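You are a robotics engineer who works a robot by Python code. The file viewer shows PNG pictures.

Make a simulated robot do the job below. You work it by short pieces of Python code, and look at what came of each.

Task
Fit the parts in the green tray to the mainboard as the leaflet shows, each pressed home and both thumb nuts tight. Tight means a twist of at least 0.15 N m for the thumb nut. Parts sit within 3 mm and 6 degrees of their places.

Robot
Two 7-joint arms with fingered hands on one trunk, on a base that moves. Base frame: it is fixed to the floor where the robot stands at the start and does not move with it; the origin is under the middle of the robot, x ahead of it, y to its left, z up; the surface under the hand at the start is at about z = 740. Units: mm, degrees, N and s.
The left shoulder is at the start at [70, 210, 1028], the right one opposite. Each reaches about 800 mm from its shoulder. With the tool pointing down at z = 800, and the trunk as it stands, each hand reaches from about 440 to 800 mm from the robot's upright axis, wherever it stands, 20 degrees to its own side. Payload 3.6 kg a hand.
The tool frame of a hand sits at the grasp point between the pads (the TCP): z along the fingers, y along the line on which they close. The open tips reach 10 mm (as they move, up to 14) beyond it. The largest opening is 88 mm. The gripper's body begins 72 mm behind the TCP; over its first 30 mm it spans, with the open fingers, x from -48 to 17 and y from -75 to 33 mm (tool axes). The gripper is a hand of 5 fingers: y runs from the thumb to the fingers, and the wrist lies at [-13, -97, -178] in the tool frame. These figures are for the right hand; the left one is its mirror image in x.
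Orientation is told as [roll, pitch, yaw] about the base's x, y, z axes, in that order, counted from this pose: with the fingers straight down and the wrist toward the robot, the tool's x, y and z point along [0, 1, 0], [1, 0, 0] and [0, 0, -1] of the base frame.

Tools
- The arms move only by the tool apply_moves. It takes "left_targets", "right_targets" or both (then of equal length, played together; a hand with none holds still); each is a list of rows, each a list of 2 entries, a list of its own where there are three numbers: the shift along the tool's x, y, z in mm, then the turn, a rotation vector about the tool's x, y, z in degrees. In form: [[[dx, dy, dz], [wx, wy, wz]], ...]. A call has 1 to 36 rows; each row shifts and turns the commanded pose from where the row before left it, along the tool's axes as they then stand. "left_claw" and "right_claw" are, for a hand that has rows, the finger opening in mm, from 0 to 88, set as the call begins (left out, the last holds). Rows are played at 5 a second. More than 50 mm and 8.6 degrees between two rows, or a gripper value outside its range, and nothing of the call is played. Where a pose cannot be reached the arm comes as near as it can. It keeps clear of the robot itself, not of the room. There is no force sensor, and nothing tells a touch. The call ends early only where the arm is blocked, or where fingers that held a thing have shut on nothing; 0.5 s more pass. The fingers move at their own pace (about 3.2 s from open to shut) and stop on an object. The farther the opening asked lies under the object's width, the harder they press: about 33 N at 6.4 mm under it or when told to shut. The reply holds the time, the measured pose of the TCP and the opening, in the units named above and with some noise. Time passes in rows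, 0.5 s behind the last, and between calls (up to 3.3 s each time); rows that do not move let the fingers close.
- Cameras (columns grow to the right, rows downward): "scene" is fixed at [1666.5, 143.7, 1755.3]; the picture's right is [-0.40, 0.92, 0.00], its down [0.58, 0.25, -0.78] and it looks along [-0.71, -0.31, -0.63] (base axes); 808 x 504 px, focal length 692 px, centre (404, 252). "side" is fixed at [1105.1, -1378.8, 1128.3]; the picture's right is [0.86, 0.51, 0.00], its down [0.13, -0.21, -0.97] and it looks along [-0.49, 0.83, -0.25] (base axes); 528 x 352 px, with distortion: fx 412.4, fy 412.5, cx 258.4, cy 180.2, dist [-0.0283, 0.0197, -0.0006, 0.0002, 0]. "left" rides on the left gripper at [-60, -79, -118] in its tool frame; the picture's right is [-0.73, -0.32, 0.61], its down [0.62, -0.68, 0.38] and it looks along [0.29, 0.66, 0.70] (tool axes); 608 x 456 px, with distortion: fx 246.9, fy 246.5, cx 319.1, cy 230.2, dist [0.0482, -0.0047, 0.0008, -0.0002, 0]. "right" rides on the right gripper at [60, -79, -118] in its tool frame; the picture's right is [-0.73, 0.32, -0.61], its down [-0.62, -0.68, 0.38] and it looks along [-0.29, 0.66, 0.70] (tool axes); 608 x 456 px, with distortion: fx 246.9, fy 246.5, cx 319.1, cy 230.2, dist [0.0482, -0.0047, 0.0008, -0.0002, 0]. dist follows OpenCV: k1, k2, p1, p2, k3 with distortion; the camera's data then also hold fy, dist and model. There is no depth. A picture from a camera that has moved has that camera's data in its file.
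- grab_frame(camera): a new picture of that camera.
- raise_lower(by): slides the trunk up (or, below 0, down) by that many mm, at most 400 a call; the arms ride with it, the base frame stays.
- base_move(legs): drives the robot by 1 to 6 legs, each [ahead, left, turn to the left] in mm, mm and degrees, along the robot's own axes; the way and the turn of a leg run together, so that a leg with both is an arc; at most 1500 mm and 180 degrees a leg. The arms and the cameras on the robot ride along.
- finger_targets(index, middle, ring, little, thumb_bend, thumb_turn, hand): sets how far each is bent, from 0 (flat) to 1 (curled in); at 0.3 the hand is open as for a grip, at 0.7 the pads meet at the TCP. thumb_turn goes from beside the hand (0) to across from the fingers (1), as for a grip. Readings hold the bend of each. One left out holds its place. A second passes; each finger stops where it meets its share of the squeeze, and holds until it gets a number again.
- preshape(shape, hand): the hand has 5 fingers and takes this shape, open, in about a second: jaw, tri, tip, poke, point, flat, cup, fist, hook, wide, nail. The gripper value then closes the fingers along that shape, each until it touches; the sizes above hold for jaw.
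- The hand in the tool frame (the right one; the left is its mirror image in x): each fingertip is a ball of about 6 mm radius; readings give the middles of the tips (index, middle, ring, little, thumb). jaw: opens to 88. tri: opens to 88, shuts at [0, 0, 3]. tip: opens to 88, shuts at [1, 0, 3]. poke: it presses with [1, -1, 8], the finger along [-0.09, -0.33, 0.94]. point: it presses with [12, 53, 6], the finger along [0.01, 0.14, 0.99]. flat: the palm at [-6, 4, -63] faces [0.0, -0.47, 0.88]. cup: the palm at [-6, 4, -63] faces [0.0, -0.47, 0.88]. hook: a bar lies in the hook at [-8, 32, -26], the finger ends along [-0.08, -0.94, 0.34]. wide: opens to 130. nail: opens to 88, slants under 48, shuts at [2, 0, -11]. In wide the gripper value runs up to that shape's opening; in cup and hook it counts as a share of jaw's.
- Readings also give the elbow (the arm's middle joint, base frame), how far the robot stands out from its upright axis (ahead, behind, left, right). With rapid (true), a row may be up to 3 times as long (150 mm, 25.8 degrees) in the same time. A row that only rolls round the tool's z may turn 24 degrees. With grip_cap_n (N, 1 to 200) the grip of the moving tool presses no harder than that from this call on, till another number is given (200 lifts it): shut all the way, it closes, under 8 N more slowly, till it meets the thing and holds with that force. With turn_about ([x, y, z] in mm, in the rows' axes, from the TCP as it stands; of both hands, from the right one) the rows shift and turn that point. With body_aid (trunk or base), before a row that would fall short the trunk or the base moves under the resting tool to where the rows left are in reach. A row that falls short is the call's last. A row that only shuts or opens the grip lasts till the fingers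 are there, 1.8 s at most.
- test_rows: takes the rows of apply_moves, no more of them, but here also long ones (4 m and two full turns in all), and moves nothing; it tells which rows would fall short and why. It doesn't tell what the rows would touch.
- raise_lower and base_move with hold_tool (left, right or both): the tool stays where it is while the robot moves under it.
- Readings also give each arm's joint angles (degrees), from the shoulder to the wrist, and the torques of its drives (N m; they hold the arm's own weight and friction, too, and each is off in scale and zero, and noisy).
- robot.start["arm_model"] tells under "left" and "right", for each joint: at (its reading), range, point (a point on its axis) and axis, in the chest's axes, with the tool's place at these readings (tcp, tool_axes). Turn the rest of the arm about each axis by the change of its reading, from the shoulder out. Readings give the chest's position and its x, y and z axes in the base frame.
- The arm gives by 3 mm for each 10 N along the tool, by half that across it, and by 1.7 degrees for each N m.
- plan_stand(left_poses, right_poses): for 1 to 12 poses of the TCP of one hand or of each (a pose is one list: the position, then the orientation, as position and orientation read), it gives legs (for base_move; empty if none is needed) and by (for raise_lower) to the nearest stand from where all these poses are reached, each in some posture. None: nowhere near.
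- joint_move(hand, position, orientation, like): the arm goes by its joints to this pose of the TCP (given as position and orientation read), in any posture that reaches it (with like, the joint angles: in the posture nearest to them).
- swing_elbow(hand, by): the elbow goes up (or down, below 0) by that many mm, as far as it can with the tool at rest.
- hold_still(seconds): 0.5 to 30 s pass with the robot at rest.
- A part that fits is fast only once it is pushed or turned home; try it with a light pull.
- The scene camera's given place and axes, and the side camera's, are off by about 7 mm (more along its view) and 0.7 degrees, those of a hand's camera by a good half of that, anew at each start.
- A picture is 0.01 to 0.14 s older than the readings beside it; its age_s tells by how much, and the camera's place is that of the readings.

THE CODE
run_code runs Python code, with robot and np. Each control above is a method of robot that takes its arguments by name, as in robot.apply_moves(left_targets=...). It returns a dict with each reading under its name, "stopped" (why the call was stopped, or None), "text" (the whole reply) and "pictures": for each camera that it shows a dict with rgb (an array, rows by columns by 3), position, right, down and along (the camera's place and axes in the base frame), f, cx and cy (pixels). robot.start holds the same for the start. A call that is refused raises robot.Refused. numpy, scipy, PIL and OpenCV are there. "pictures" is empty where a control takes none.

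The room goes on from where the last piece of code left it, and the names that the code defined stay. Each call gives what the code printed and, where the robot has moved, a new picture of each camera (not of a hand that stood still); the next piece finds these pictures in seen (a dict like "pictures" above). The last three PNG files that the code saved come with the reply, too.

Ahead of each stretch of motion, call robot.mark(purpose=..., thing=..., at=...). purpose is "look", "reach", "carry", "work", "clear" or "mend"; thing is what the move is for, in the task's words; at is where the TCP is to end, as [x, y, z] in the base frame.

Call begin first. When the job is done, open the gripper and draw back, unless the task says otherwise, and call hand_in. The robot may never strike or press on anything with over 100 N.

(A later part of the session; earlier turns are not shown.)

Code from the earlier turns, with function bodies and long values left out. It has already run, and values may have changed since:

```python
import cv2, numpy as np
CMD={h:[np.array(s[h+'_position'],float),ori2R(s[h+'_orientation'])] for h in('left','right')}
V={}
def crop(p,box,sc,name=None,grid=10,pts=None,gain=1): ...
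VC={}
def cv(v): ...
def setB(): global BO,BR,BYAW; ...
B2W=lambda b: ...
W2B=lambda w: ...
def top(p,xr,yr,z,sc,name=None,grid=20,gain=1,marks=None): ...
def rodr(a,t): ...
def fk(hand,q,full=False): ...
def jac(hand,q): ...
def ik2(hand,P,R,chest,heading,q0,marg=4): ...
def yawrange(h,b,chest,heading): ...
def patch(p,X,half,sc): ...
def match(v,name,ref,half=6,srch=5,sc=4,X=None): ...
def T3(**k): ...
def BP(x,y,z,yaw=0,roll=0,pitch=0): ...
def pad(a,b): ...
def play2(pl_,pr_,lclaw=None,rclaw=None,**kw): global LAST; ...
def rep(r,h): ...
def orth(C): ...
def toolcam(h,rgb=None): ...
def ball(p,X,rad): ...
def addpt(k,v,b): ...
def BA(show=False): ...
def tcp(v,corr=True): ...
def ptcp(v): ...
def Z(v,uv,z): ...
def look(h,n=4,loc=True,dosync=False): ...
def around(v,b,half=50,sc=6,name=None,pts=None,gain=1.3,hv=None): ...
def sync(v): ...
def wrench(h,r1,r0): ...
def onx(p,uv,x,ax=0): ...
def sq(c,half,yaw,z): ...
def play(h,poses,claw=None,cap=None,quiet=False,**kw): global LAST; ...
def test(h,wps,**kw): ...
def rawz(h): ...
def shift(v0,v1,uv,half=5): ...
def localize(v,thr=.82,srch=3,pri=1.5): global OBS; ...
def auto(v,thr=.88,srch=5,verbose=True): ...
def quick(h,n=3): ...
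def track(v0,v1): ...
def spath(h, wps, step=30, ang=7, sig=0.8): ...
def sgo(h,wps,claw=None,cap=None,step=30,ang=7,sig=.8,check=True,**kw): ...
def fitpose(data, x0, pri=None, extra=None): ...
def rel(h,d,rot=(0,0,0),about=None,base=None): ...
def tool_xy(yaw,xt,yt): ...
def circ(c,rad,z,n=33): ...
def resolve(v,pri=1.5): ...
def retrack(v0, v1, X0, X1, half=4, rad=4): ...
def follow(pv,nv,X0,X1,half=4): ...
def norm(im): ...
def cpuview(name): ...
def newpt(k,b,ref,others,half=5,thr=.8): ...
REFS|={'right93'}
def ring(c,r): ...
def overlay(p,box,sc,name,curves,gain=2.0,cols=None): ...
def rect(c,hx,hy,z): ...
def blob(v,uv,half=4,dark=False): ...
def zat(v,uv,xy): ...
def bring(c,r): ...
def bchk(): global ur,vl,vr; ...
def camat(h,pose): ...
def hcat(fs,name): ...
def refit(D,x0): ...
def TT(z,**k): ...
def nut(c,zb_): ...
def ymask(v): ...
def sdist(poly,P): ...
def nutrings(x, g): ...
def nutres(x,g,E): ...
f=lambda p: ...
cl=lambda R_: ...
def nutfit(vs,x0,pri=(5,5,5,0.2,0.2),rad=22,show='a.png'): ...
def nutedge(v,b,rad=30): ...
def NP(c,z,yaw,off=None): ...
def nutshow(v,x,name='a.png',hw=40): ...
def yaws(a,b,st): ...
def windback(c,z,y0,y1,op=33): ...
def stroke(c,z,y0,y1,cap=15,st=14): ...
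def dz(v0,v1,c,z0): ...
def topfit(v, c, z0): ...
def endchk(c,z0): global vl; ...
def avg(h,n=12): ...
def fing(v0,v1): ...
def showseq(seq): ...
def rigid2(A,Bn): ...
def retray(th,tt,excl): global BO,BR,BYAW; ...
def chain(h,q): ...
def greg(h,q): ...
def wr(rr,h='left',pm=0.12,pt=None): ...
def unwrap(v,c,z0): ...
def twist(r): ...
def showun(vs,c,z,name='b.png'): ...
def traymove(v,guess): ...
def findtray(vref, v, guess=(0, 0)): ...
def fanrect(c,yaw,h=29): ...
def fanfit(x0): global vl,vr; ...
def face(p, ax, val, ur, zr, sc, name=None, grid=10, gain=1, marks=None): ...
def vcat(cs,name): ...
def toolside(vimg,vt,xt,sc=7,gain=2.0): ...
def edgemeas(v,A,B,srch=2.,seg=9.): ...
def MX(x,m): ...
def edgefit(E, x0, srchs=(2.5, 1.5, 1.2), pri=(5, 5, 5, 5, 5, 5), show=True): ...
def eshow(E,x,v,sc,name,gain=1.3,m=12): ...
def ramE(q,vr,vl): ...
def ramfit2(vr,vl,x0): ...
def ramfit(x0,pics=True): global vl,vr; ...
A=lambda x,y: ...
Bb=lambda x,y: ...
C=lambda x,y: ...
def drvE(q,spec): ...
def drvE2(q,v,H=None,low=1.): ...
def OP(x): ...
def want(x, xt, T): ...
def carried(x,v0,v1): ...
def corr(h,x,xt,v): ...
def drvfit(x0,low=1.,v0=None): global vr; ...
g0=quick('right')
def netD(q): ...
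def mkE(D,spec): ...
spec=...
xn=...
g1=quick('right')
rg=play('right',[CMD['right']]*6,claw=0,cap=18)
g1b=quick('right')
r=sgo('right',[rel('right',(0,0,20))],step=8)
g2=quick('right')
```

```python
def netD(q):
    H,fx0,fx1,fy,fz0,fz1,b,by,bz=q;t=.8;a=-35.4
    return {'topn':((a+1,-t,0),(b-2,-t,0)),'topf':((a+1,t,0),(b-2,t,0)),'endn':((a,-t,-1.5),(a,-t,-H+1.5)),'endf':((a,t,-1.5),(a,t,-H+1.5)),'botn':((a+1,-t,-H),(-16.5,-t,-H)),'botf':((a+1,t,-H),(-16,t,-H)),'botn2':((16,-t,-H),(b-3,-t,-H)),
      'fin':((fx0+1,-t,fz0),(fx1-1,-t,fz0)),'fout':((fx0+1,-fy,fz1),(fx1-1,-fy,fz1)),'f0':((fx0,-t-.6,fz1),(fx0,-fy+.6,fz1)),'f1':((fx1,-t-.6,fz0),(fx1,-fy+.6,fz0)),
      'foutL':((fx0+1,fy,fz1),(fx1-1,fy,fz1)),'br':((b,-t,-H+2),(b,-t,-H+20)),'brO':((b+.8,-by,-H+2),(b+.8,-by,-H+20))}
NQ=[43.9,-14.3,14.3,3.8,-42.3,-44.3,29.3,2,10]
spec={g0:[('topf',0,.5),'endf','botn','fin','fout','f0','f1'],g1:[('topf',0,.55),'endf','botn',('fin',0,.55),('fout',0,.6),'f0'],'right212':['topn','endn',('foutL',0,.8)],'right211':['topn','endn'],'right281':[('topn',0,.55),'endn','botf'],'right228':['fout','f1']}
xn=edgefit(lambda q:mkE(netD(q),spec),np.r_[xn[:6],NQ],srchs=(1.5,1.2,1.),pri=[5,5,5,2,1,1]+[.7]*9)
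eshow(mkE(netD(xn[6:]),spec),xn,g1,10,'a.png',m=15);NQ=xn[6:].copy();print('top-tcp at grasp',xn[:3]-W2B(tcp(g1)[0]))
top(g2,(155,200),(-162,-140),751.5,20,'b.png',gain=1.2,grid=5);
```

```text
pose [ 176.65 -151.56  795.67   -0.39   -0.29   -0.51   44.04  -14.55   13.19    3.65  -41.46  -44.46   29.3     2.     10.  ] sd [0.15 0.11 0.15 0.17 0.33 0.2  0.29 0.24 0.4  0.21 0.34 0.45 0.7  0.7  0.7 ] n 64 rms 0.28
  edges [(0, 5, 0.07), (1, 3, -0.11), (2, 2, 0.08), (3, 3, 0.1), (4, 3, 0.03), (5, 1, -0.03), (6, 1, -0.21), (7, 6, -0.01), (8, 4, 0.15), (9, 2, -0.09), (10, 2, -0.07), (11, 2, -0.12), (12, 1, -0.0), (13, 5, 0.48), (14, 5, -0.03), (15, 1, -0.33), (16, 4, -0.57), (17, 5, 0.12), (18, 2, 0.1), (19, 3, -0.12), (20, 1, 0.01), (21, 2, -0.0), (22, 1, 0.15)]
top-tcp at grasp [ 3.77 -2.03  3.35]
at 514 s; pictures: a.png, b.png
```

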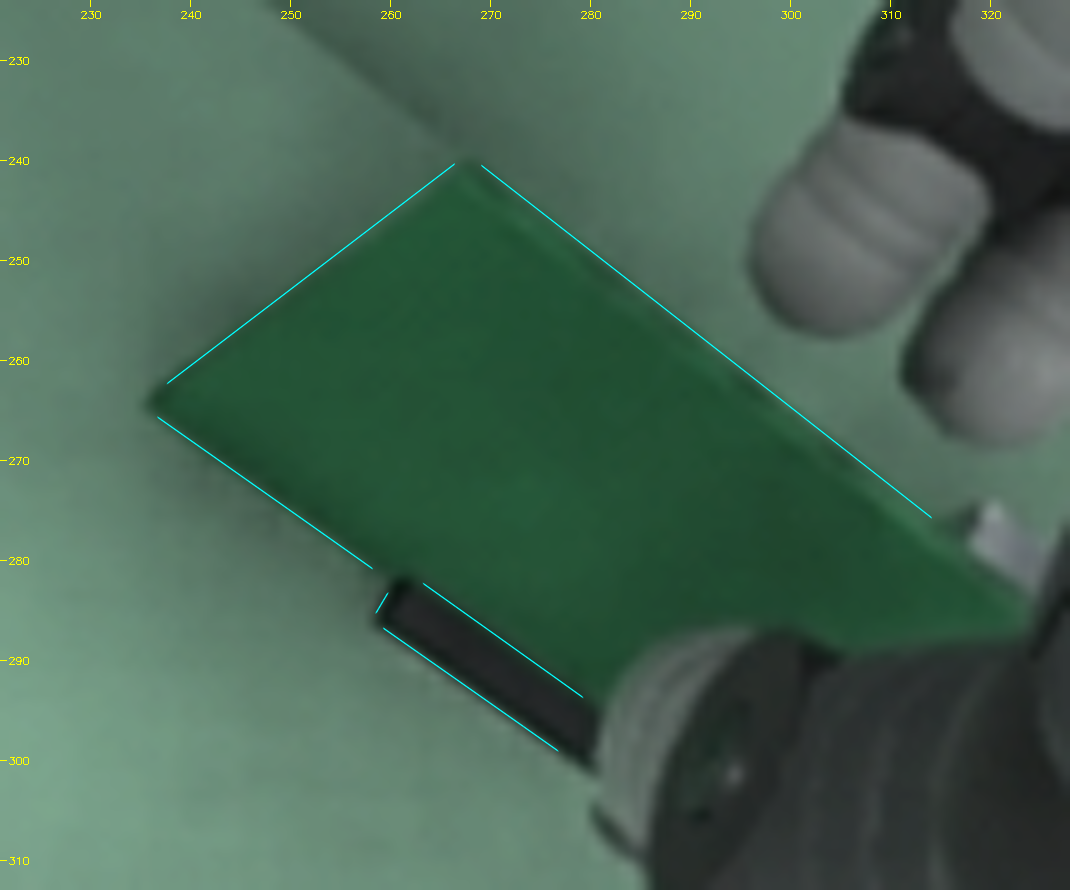

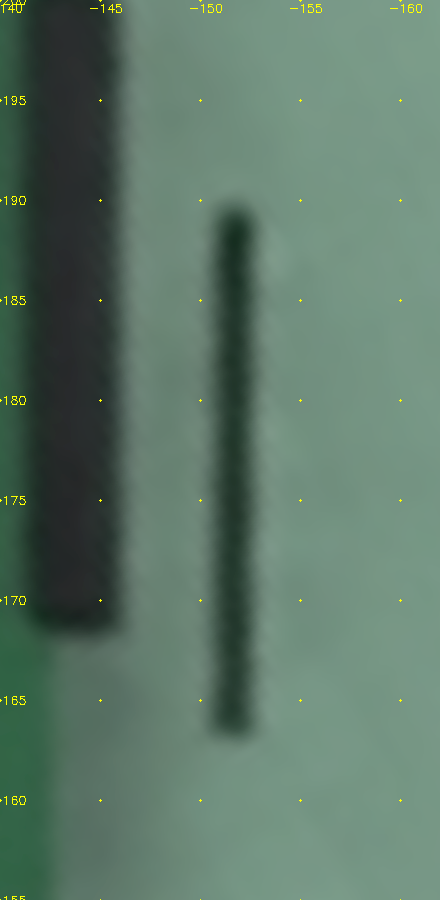

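```python
def netS(v): return {v:[('topf',0,.28),'endf','botn','fin','fout','f0','f1','botn2']}
x0=carried(xn,g1,g2)
xh=edgefit(mkE(netD(NQ),netS(g2)),x0,srchs=(3,2,1.5,1.2),pri=[1,3,.7,5,5,5]);print(xh[:3]-W2B(tcp(g2)[0]))
eshow(mkE(netD(NQ),{g2:netS(g2)[g2]+['br','brO']}),xh,g2,8,'b.png')
assert np.abs(xh[:3]-W2B(tcp(g2)[0])-[3.8,-1,3.3]).max()<3 and np.abs(xh[3:]).max()<7
H_=want(xh,[50.2,-90,771.5+7+50.7,0,0,0],tcp(g2))
rfree=sgo('right',[rel('right',(-10,3,18)),rel('right',(14,-7,12),base=H_),rel('right',(0,0,9),base=H_),H_],step=20)
vr=quick('right');localize(vr,srch=7,pri=3);vl=quick('left');localize(vl,srch=7,pri=3)
xq=edgefit(mkE(netD(NQ),netS(vr)),carried(xh,g2,vr),srchs=(3,2,1.5,1.2),pri=[1,3,.7,5,5,5]);print(xq[:3]-W2B(tcp(vr)[0]))
eshow(mkE(netD(NQ),netS(vr)),xq,vr,8,'a.png',m=25,gain=1.6)
around(vl,(40,-90,815),30,14,'c.png',gain=1.4,pts=[W2B(MX(xq,m)) for m in [(-35.4,.8,0),(-35.4,.8,-44),(29,.8,0)]]);
```

```text
pose [ 175.25 -150.49  816.5    -1.49   -1.92   -0.69] sd [0.23 0.62 0.85 0.38 0.47 0.37] n 16 rms 0.13
  edges [(0, 2, 0.01), (1, 3, -0.11), (2, 2, 0.02), (3, 3, 0.01), (4, 3, -0.05), (5, 1, 0.2), (6, 1, 0.09), (7, 1, 0.04)]
[ 4.19 -1.23  3.94]
right t 516.7 stop None B [ 43.98 -86.7  826.7 ] ori [ 1.5  -1.   90.61] gap 0.0 | cmd [ 45.86 -88.73 825.43] [ 1.66 -1.16 90.55]
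   q [81.9, 27.4, -93.6, 84.9, 109.8, -52.4, -43.3] tau [14.76, -0.08, 5.99, 1.48, 0.47, 0.41, 0.08] chest [122.2, 4.6, 1090.4] 
   tips [[4.1, 5.0, 2.8], [-9.5, 4.2, 1.5], [-21.2, -2.9, -55.0], [-30.4, -5.4, -58.9], [-1.2, -3.5, 1.6]]
right293 n 11 rms 0.31 corr [-1.64  1.9  -0.54 -0.02  0.07  0.09]
left294 n 11 rms 0.31 corr [-0.37 -1.1   0.99  0.11  0.03  0.07]
pose [ 49.23 -88.03 830.21  -3.47  -0.36  -1.35] sd [0.19 0.62 0.77 0.4  0.44 0.39] n 16 rms 0.28
  edges [(0, 2, 0.01), (1, 4, -0.07), (2, 2, -0.03), (3, 3, 0.04), (4, 2, -0.31), (5, 1, 0.67), (6, 1, -0.0), (7, 1, 0.03)]
[5.54 0.19 4.3 ]
left294 box (np.float64(223.0), np.float64(111.0)) scale 14
at 517 s; pictures: scene, right, side, b.png, a.png, c.png
```

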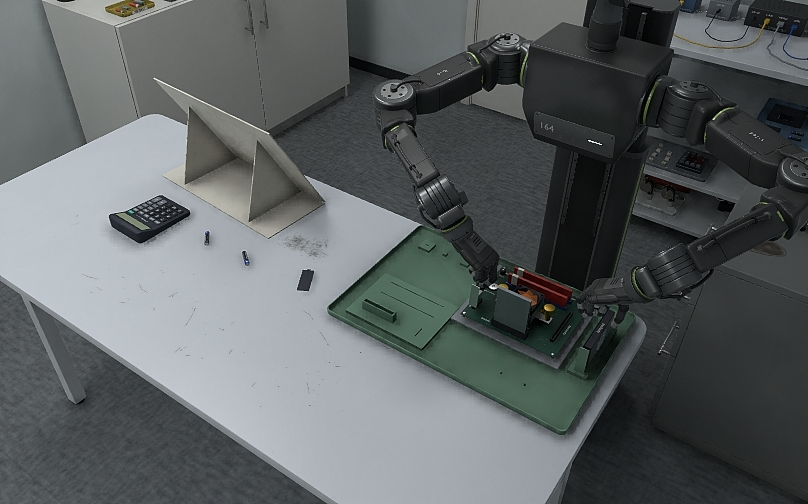

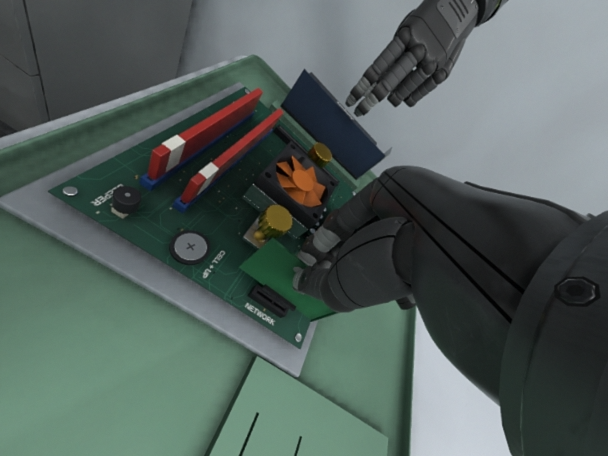

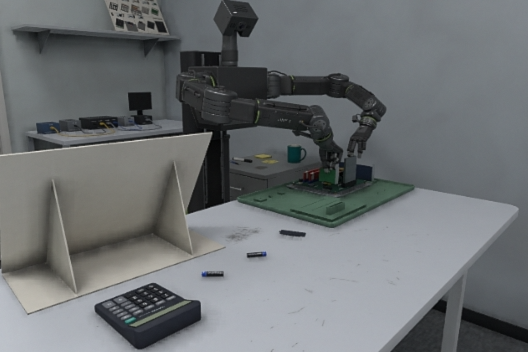

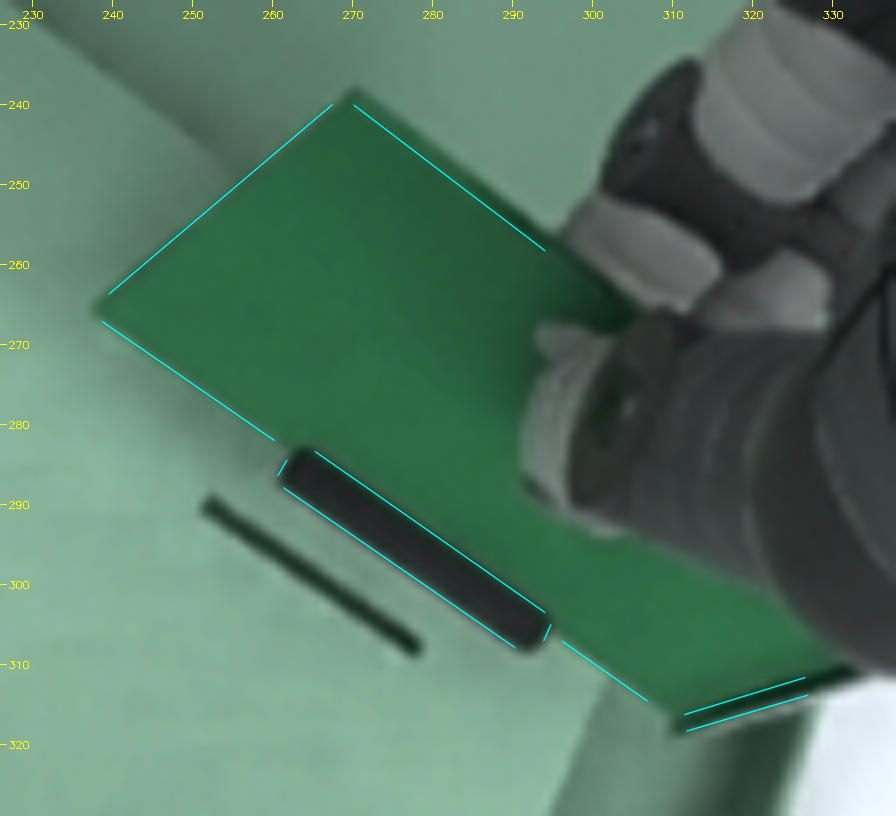

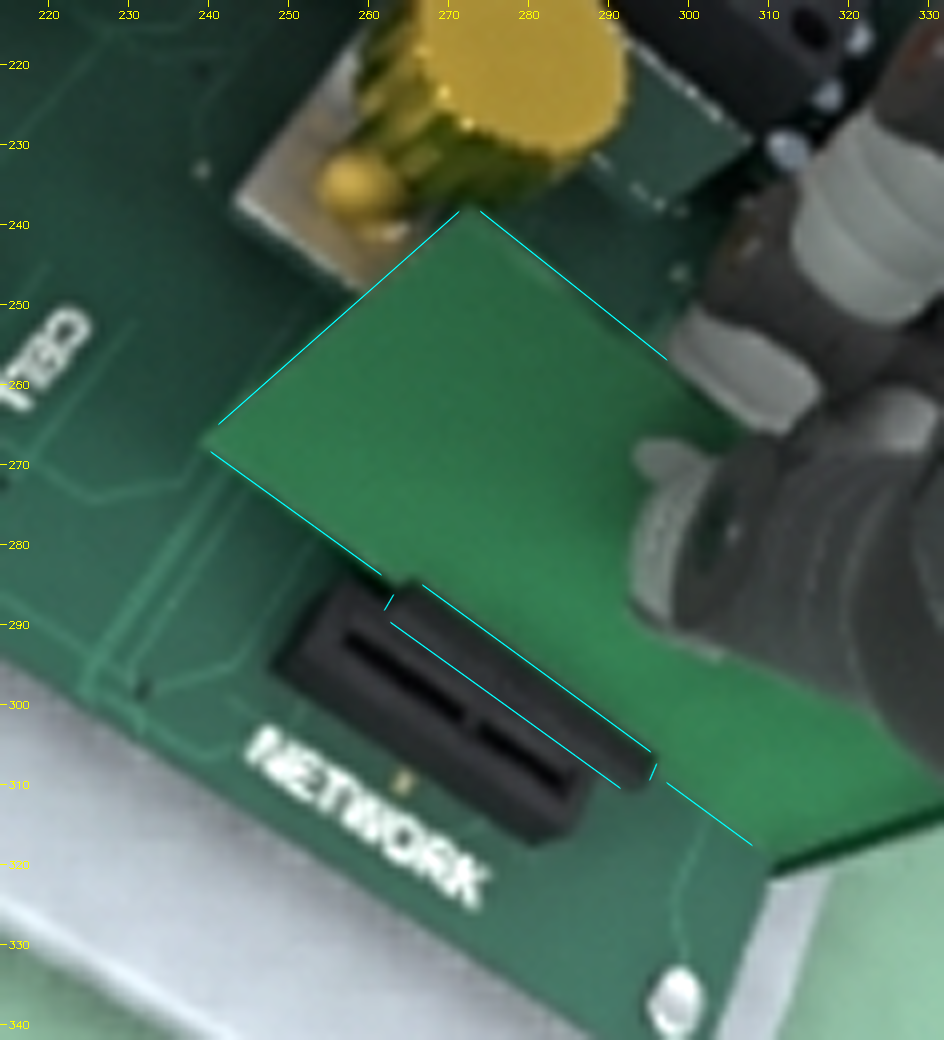

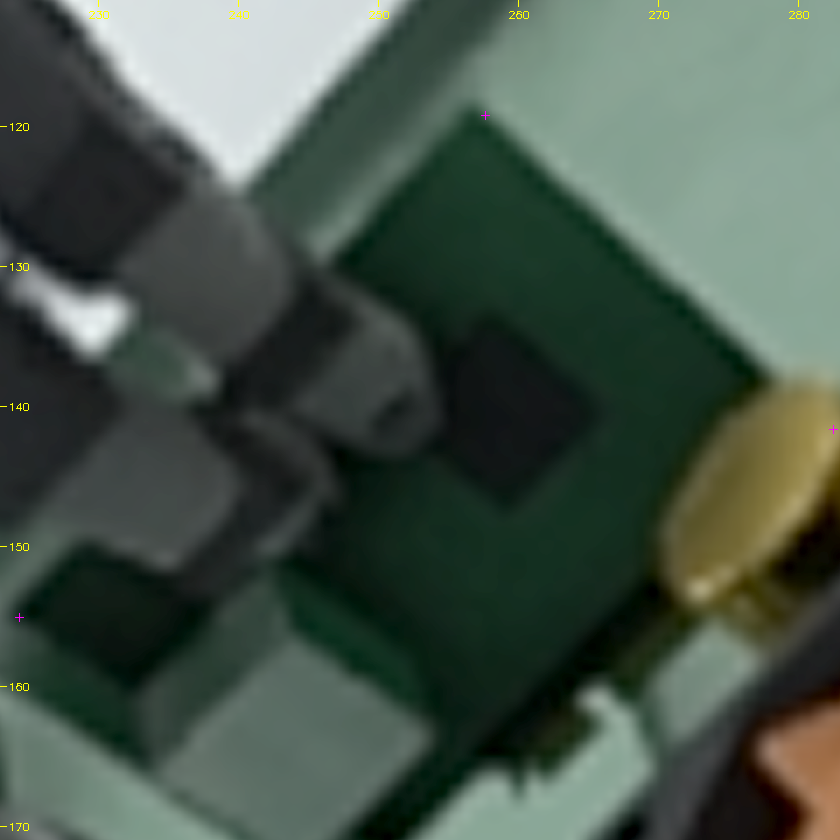

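```python
def netE(vr,vl,fl=True):
    sp={vr:[('topf',0.02,.26),'endf','botn','fin','f1','botn2','br']+(['fout'] if fl else [])}
    if vl: sp[vl]=[('topn',0,.3),('endn',0,.75)]
    return mkE(netD(NQ),sp)
Ef=lambda q:mkE(netD(np.r_[NQ[:6],q[0],NQ[7:]]),{vr:[('topf',0.02,.26),'endf','botn','fin','f1','botn2','br'],vl:[('topn',0,.3),('endn',0,.75)]})
xq2=edgefit(Ef,np.r_[xq,29.3],srchs=(2,1.5,1.2,1.2),pri=[3,3,3,5,5,5,1])
print('tab ends',W2B(MX(xq2,(-13,0,-50.7))),W2B(MX(xq2,(12,0,-50.7))),xq2[:3]-W2B(tcp(vr)[0]))
eshow(Ef(xq2[6:])+mkE(netD(NQ),{vr:['fout','f0']}),xq2,vr,10,'a.png',m=14,gain=1.8);eshow(Ef(xq2[6:]),xq2,vl,12,'b.png',m=20,gain=1.5)
xg=edgefit(mkE(netD(NQ),netS(g2)),xh+[0,.9,.3,-1,0,0],srchs=(1.5,1.2,1.2),pri=[1,3,.7,5,5,5]);print(xg[:3]-W2B(tcp(g2)[0]))
top(vr,(25,75),(-105,-70),771.5,14,'c.png',gain=2.2,grid=5,marks=[[(33.65,-86),(65.65,-86),(65.65,-94),(33.65,-94),(33.65,-86)]]);
```

```text
pose [ 49.25 -88.32 830.64  -3.33  -0.04  -1.14  29.36] sd [0.16 0.3  0.27 0.35 0.32 0.34 0.4 ] n 16 rms 0.1
  edges [(0, 1, -0.04), (1, 4, -0.06), (2, 2, -0.04), (3, 3, 0.02), (4, 1, 0.05), (5, 1, -0.02), (6, 1, -0.0), (7, 1, -0.06), (8, 2, -0.24)]
tab ends [ 36.23 -91.01 780.01] [ 61.23 -91.5  780.03] [ 5.56 -0.09  4.72]
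pose [ 175.52 -149.53  817.13   -3.22   -1.19   -0.35] sd [0.18 0.5  0.66 0.33 0.37 0.35] n 18 rms 0.1
  edges [(0, 3, 0.0), (1, 4, -0.06), (2, 2, 0.05), (3, 3, -0.05), (4, 3, -0.03), (5, 1, 0.23), (6, 1, 0.03), (7, 1, 0.09)]
[ 4.46 -0.27  4.58]
at 517 s; pictures: a.png, b.png, c.png
```

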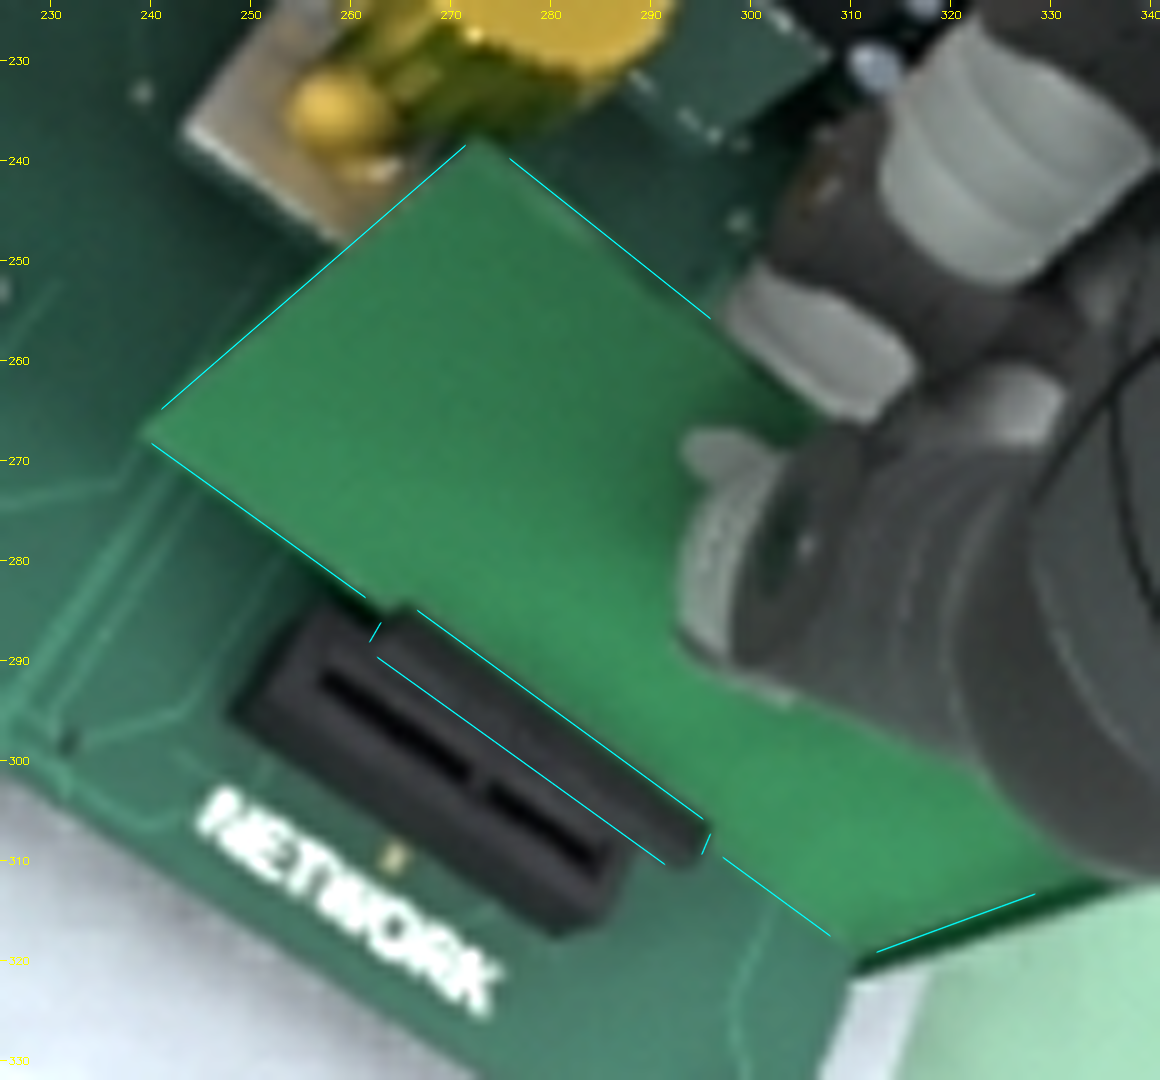

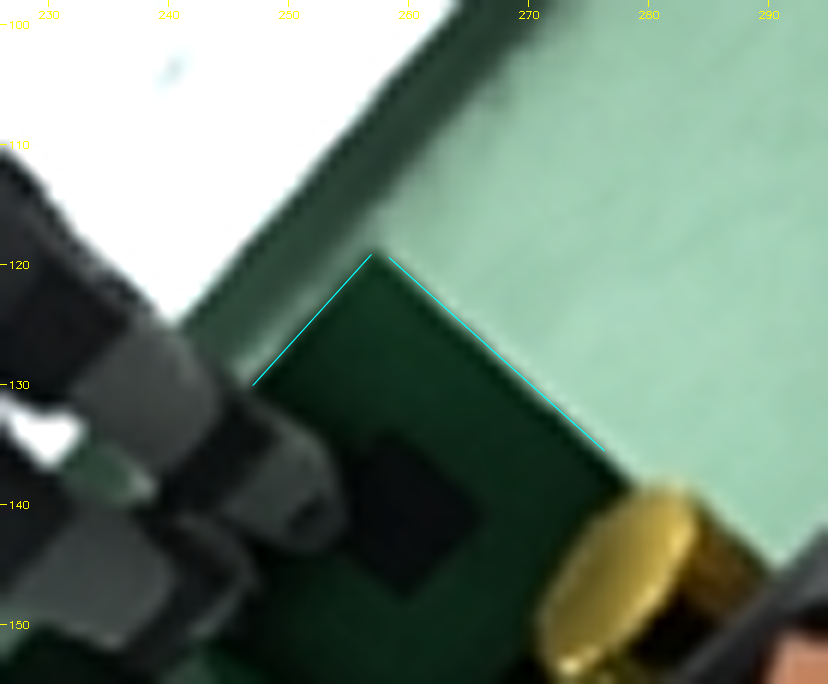

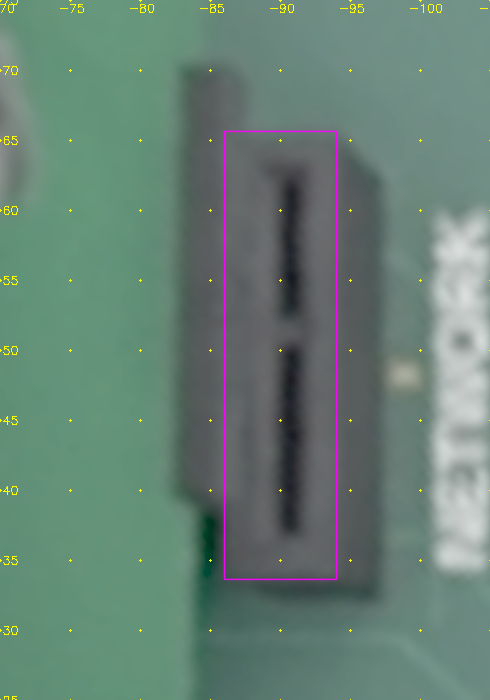

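```python
REFS.add(vr)
def netfit(x0,v0=None,fl=False):
    global vr,vl
    vr=quick('right');localize(vr,srch=7,pri=3);vl=quick('left');localize(vl,srch=7,pri=3)
    if v0: x0=carried(x0,v0,vr)
    E=mkE(netD(NQ),{vr:[('topf',0.02,.26),'endf','botn','fin','f1','botn2','br'],vl:[('topn',0,.3),('endn',0,.5)]})
    x=edgefit(E,x0[:6],srchs=(3,2,1.5,1.2),pri=[2,2,2,5,5,5])
    print('tab ends',W2B(MX(x,(-13,0,-50.7))).round(2),W2B(MX(x,(12,0,-50.7))).round(2),'top-tcp',(x[:3]-W2B(tcp(vr)[0])).round(2),'tcp-cmd',((tcp(vr)[0]-CMD['right'][0])@BR).round(2))
    eshow(E,x,vr,8,'t0.png',m=16,gain=1.8);eshow(E,x,vl,12,'t1.png',m=20,gain=1.5);hcat(['t0.png','t1.png'],'a.png');import os;os.remove('t0.png');os.remove('t1.png')
    return x
v0=vr
rfree=sgo('right',[corr('right',xq2,[50.0,-90,824.6,0,0,0],vr)],step=4,ang=2.5)
xq=netfit(xq2,v0)
```

```text
right t 518.0 stop None B [ 44.55 -89.34 819.  ] ori [ 1.5  -4.3  91.51] gap 0.0 | cmd [ 46.61 -90.24 819.4 ] [ 1.6  -4.5  91.69]
   q [79.0, 28.5, -91.6, 84.1, 111.8, -51.6, -48.2] tau [14.78, -0.28, 6.11, 1.48, 0.6, 0.26, 0.07] chest [122.2, 4.6, 1090.4] 
   tips [[4.1, 5.0, 2.8], [-9.5, 4.2, 1.5], [-21.2, -2.9, -55.0], [-30.4, -5.4, -58.9], [-1.2, -3.5, 1.6]]
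right295 n 11 rms 0.3 corr [-0.79  0.25 -0.33  0.01 -0.1   0.1 ]
left296 n 10 rms 0.32 corr [-0.41 -1.07  1.08  0.13  0.04  0.08]
pose [ 50.05 -90.32 823.61  -0.15   0.13  -0.02] sd [0.17 0.25 0.25 0.28 0.31 0.28] n 16 rms 0.1
  edges [(0, 2, -0.02), (1, 4, -0.04), (2, 2, -0.02), (3, 3, 0.03), (4, 1, 0.15), (5, 1, -0.13), (6, 1, 0.07), (7, 1, -0.02), (8, 1, -0.13)]
tab ends [ 36.93 -90.45 772.94] [ 61.93 -90.46 772.89] top-tcp [ 5.59 -0.5   5.01] tcp-cmd [-2.15  0.42 -0.8 ]
at 518 s; pictures: scene, right, side, a.png
```

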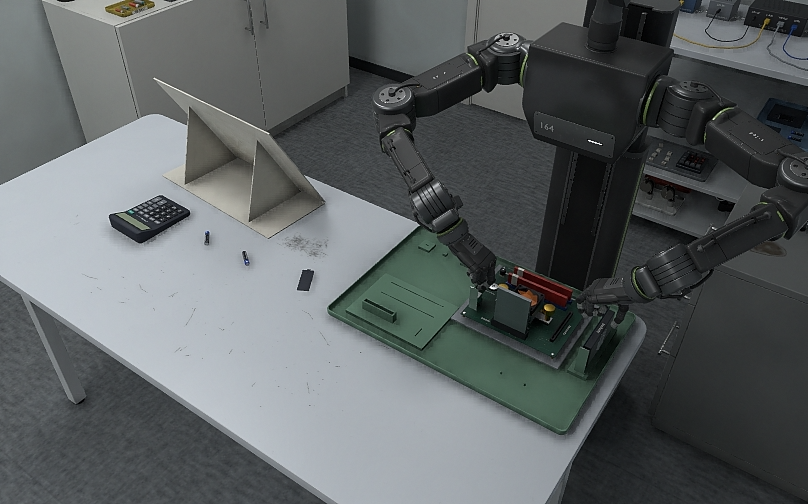

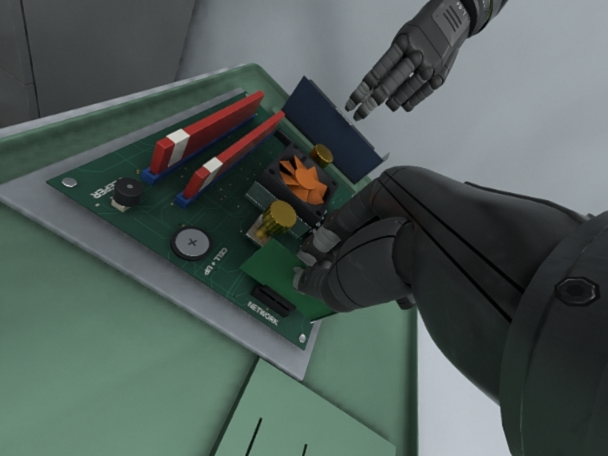

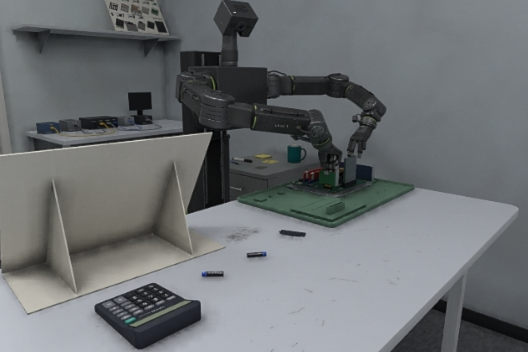

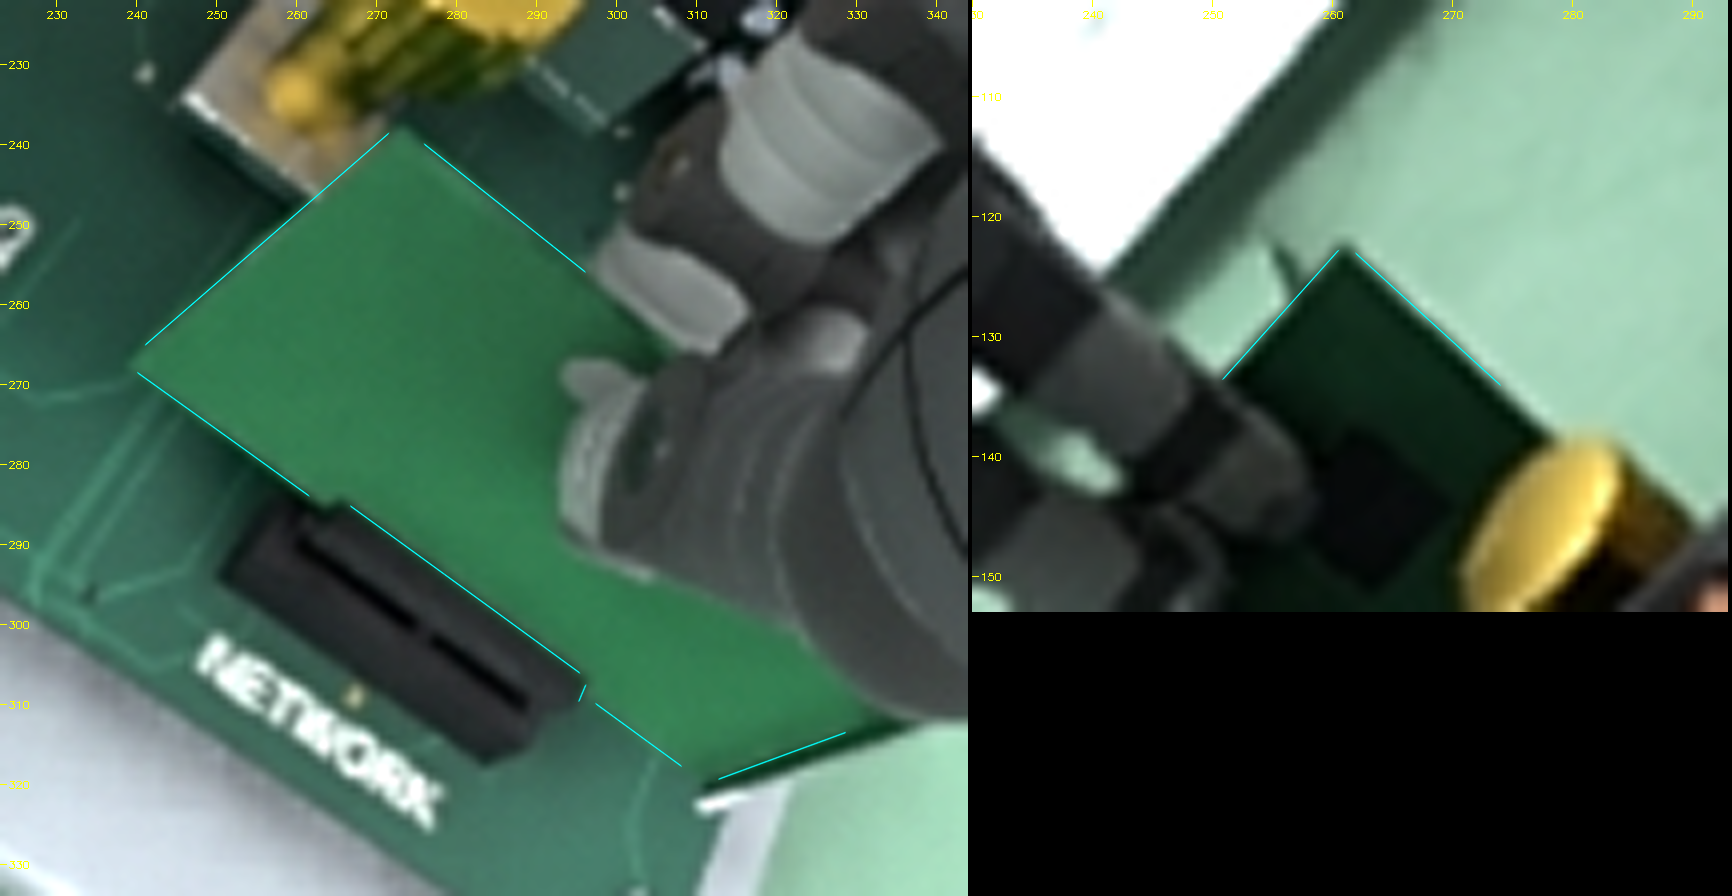

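```python
robot.mark(purpose='work',thing='network card',at=B2W(np.array([44.7,-89.5,810.5])).tolist())
v0=vr
r=play('right',[rel('right',(.2,.45,-z)) for z in (.4,1.5,3,4.5,6)])
wrench('right',r,rfree)
xq=netfit(xq,v0)
```

```text
right t 519.5 stop None B [ 46.62 -88.49 814.8 ] ori [ 1.5  -4.2  91.51] gap 0.0 | cmd [ 46.81 -89.79 813.4 ] [ 1.6  -4.5  91.69]
   q [78.4, 28.1, -91.5, 83.4, 111.6, -51.5, -48.8] tau [14.61, -0.32, 5.74, 1.88, 0.49, 0.39, 0.11] chest [122.2, 4.6, 1090.4] 
   tips [[4.7, 4.2, 2.2], [-7.0, 4.4, 1.7], [-21.2, -2.9, -55.0], [-30.4, -5.4, -58.9], [-1.2, -3.5, 1.6]]
wrench on tool (tool axes) [-2.86  0.07 -0.49  0.01  0.65 -0.44] | vertical only: F -0.9 at x,y 67.1 -110.7
right297 n 11 rms 0.22 corr [-0.59  0.15 -0.31 -0.01 -0.08  0.12]
left298 n 10 rms 0.31 corr [-0.49 -1.05  1.11  0.13  0.05  0.08]
pose [ 50.76 -89.56 818.32  -0.73   0.82   0.99] sd [0.18 0.26 0.27 0.3  0.34 0.27] n 16 rms 0.13
  edges [(0, 2, -0.01), (1, 4, -0.06), (2, 2, -0.05), (3, 3, 0.01), (4, 1, 0.26), (5, 1, -0.0), (6, 1, 0.01), (7, 1, 0.06), (8, 1, -0.1)]
tab ends [ 37.06 -90.44 767.82] [ 62.05 -90.01 767.46] top-tcp [ 5.24 -0.37  4.81] tcp-cmd [-1.29  0.6   0.11]
at 520 s; pictures: scene, right, side, a.png
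```

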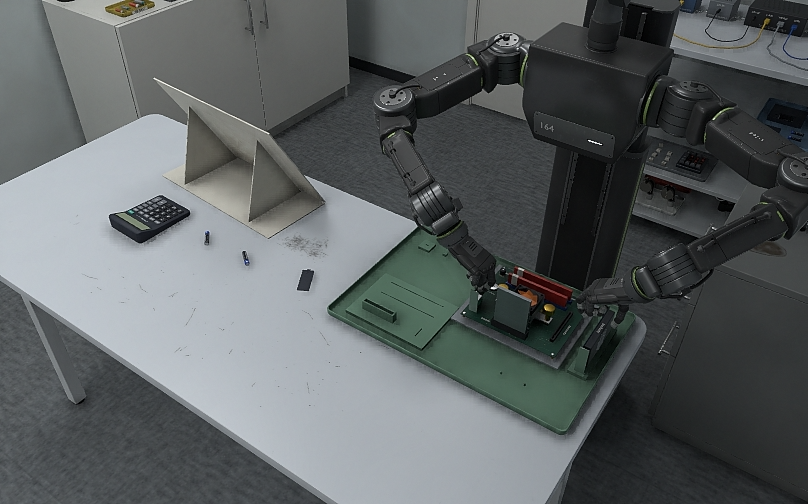

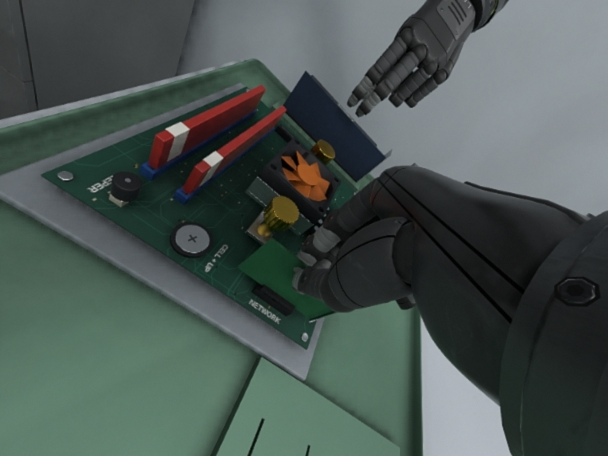

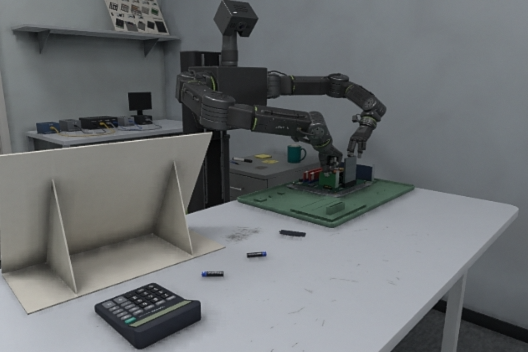

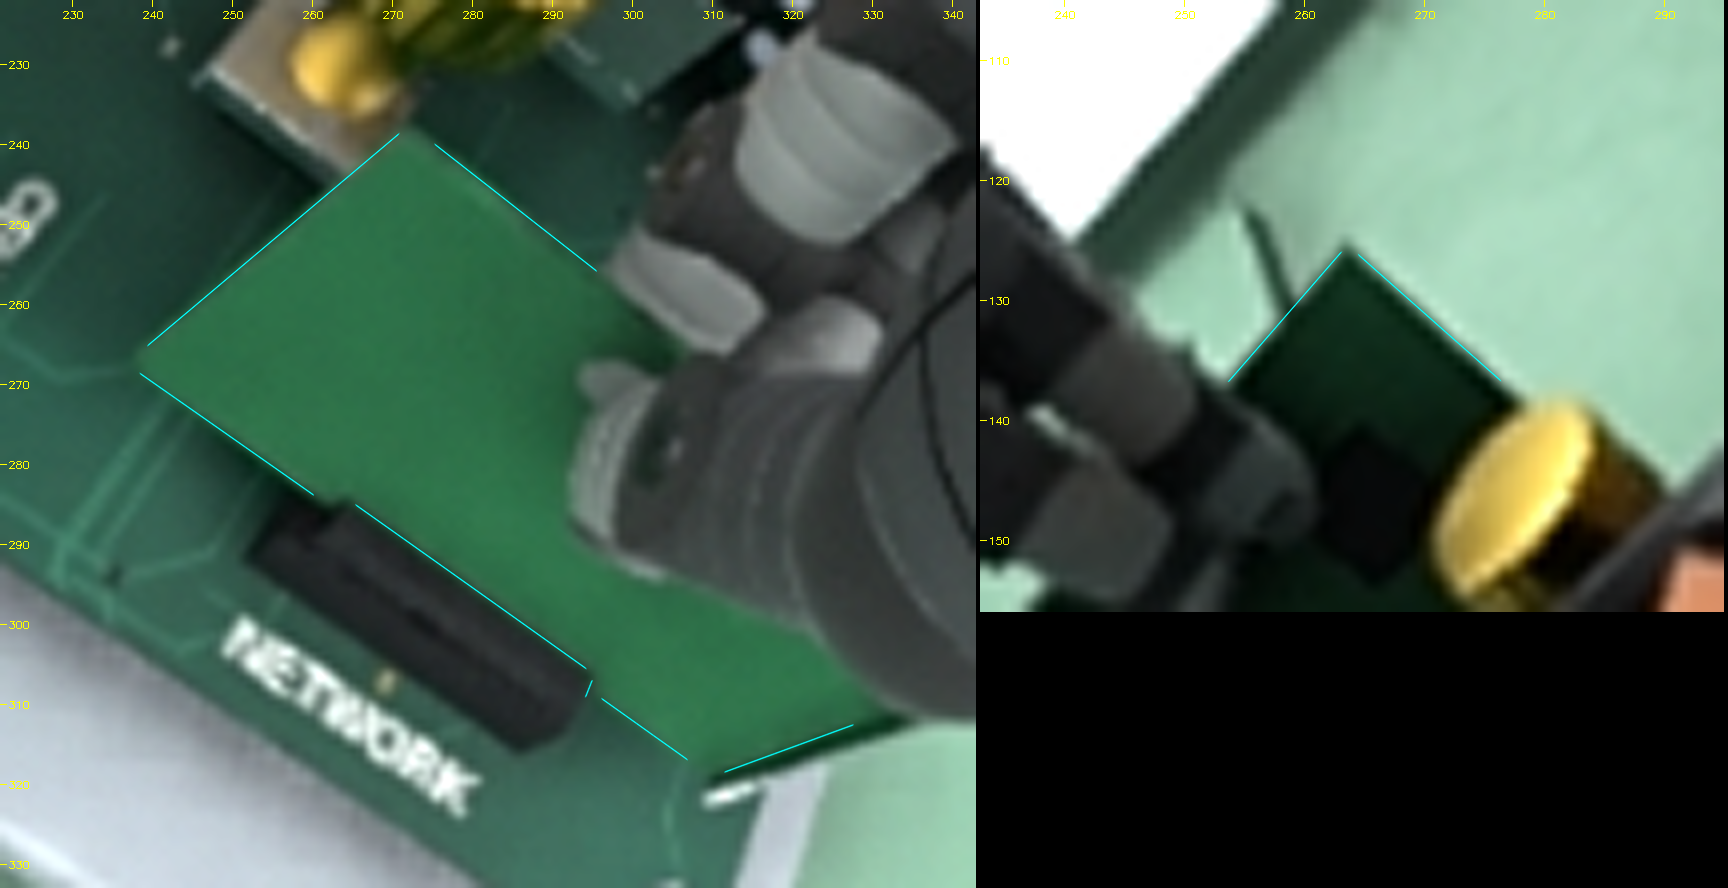

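```python
v0=vr
r=play('right',[rel('right',(-.3,-.3,-z)) for z in (1.2,3,5,7,9)])
wrench('right',r,rfree)
xq=netfit(xq+[-.2,-.2,-2.5,0,0,0])
```

```text
right t 520.8 stop None B [ 46.82 -87.53 810.6 ] ori [ 1.3  -4.4  91.41] gap 0.0 | cmd [ 46.51 -90.09 804.4 ] [ 1.6  -4.5  91.69]
   q [77.7, 28.0, -91.4, 83.0, 111.4, -51.2, -49.3] tau [9.16, 0.3, 2.09, 1.06, -0.38, -0.35, 0.0] chest [121.7, 6.2, 1089.5] 
   tips [[4.7, 4.2, 2.2], [-5.6, 3.5, 2.0], [-21.2, -2.9, -55.0], [-30.4, -5.4, -58.9], [-1.2, -3.5, 1.6]]
wrench on tool (tool axes) [ -2.4    1.11 -10.69  -0.06   0.59  -0.38] | vertical only: F -11.2 at x,y 8.7 14.8
right299 n 11 rms 0.28 corr [-1.25  1.2  -0.42  0.07  0.01  0.19]
left300 n 11 rms 0.39 corr [-0.37 -2.38  0.82  0.02 -0.03  0.05]
pose [ 50.17 -89.94 816.05  -0.43  -0.45  -0.02] sd [0.17 0.31 0.27 0.34 0.34 0.37] n 15 rms 0.14
  edges [(0, 2, -0.03), (1, 4, -0.04), (2, 2, -0.02), (3, 3, 0.01), (4, 1, 0.06), (5, 1, -0.01), (6, 0, 9.0), (7, 1, -0.02), (8, 1, -0.15)]
tab ends [ 37.57 -90.31 765.26] [ 62.57 -90.32 765.45] top-tcp [ 4.77 -0.79  5.99] tcp-cmd [-1.11  0.94  5.66]
at 521 s; pictures: scene, right, side, a.png
```

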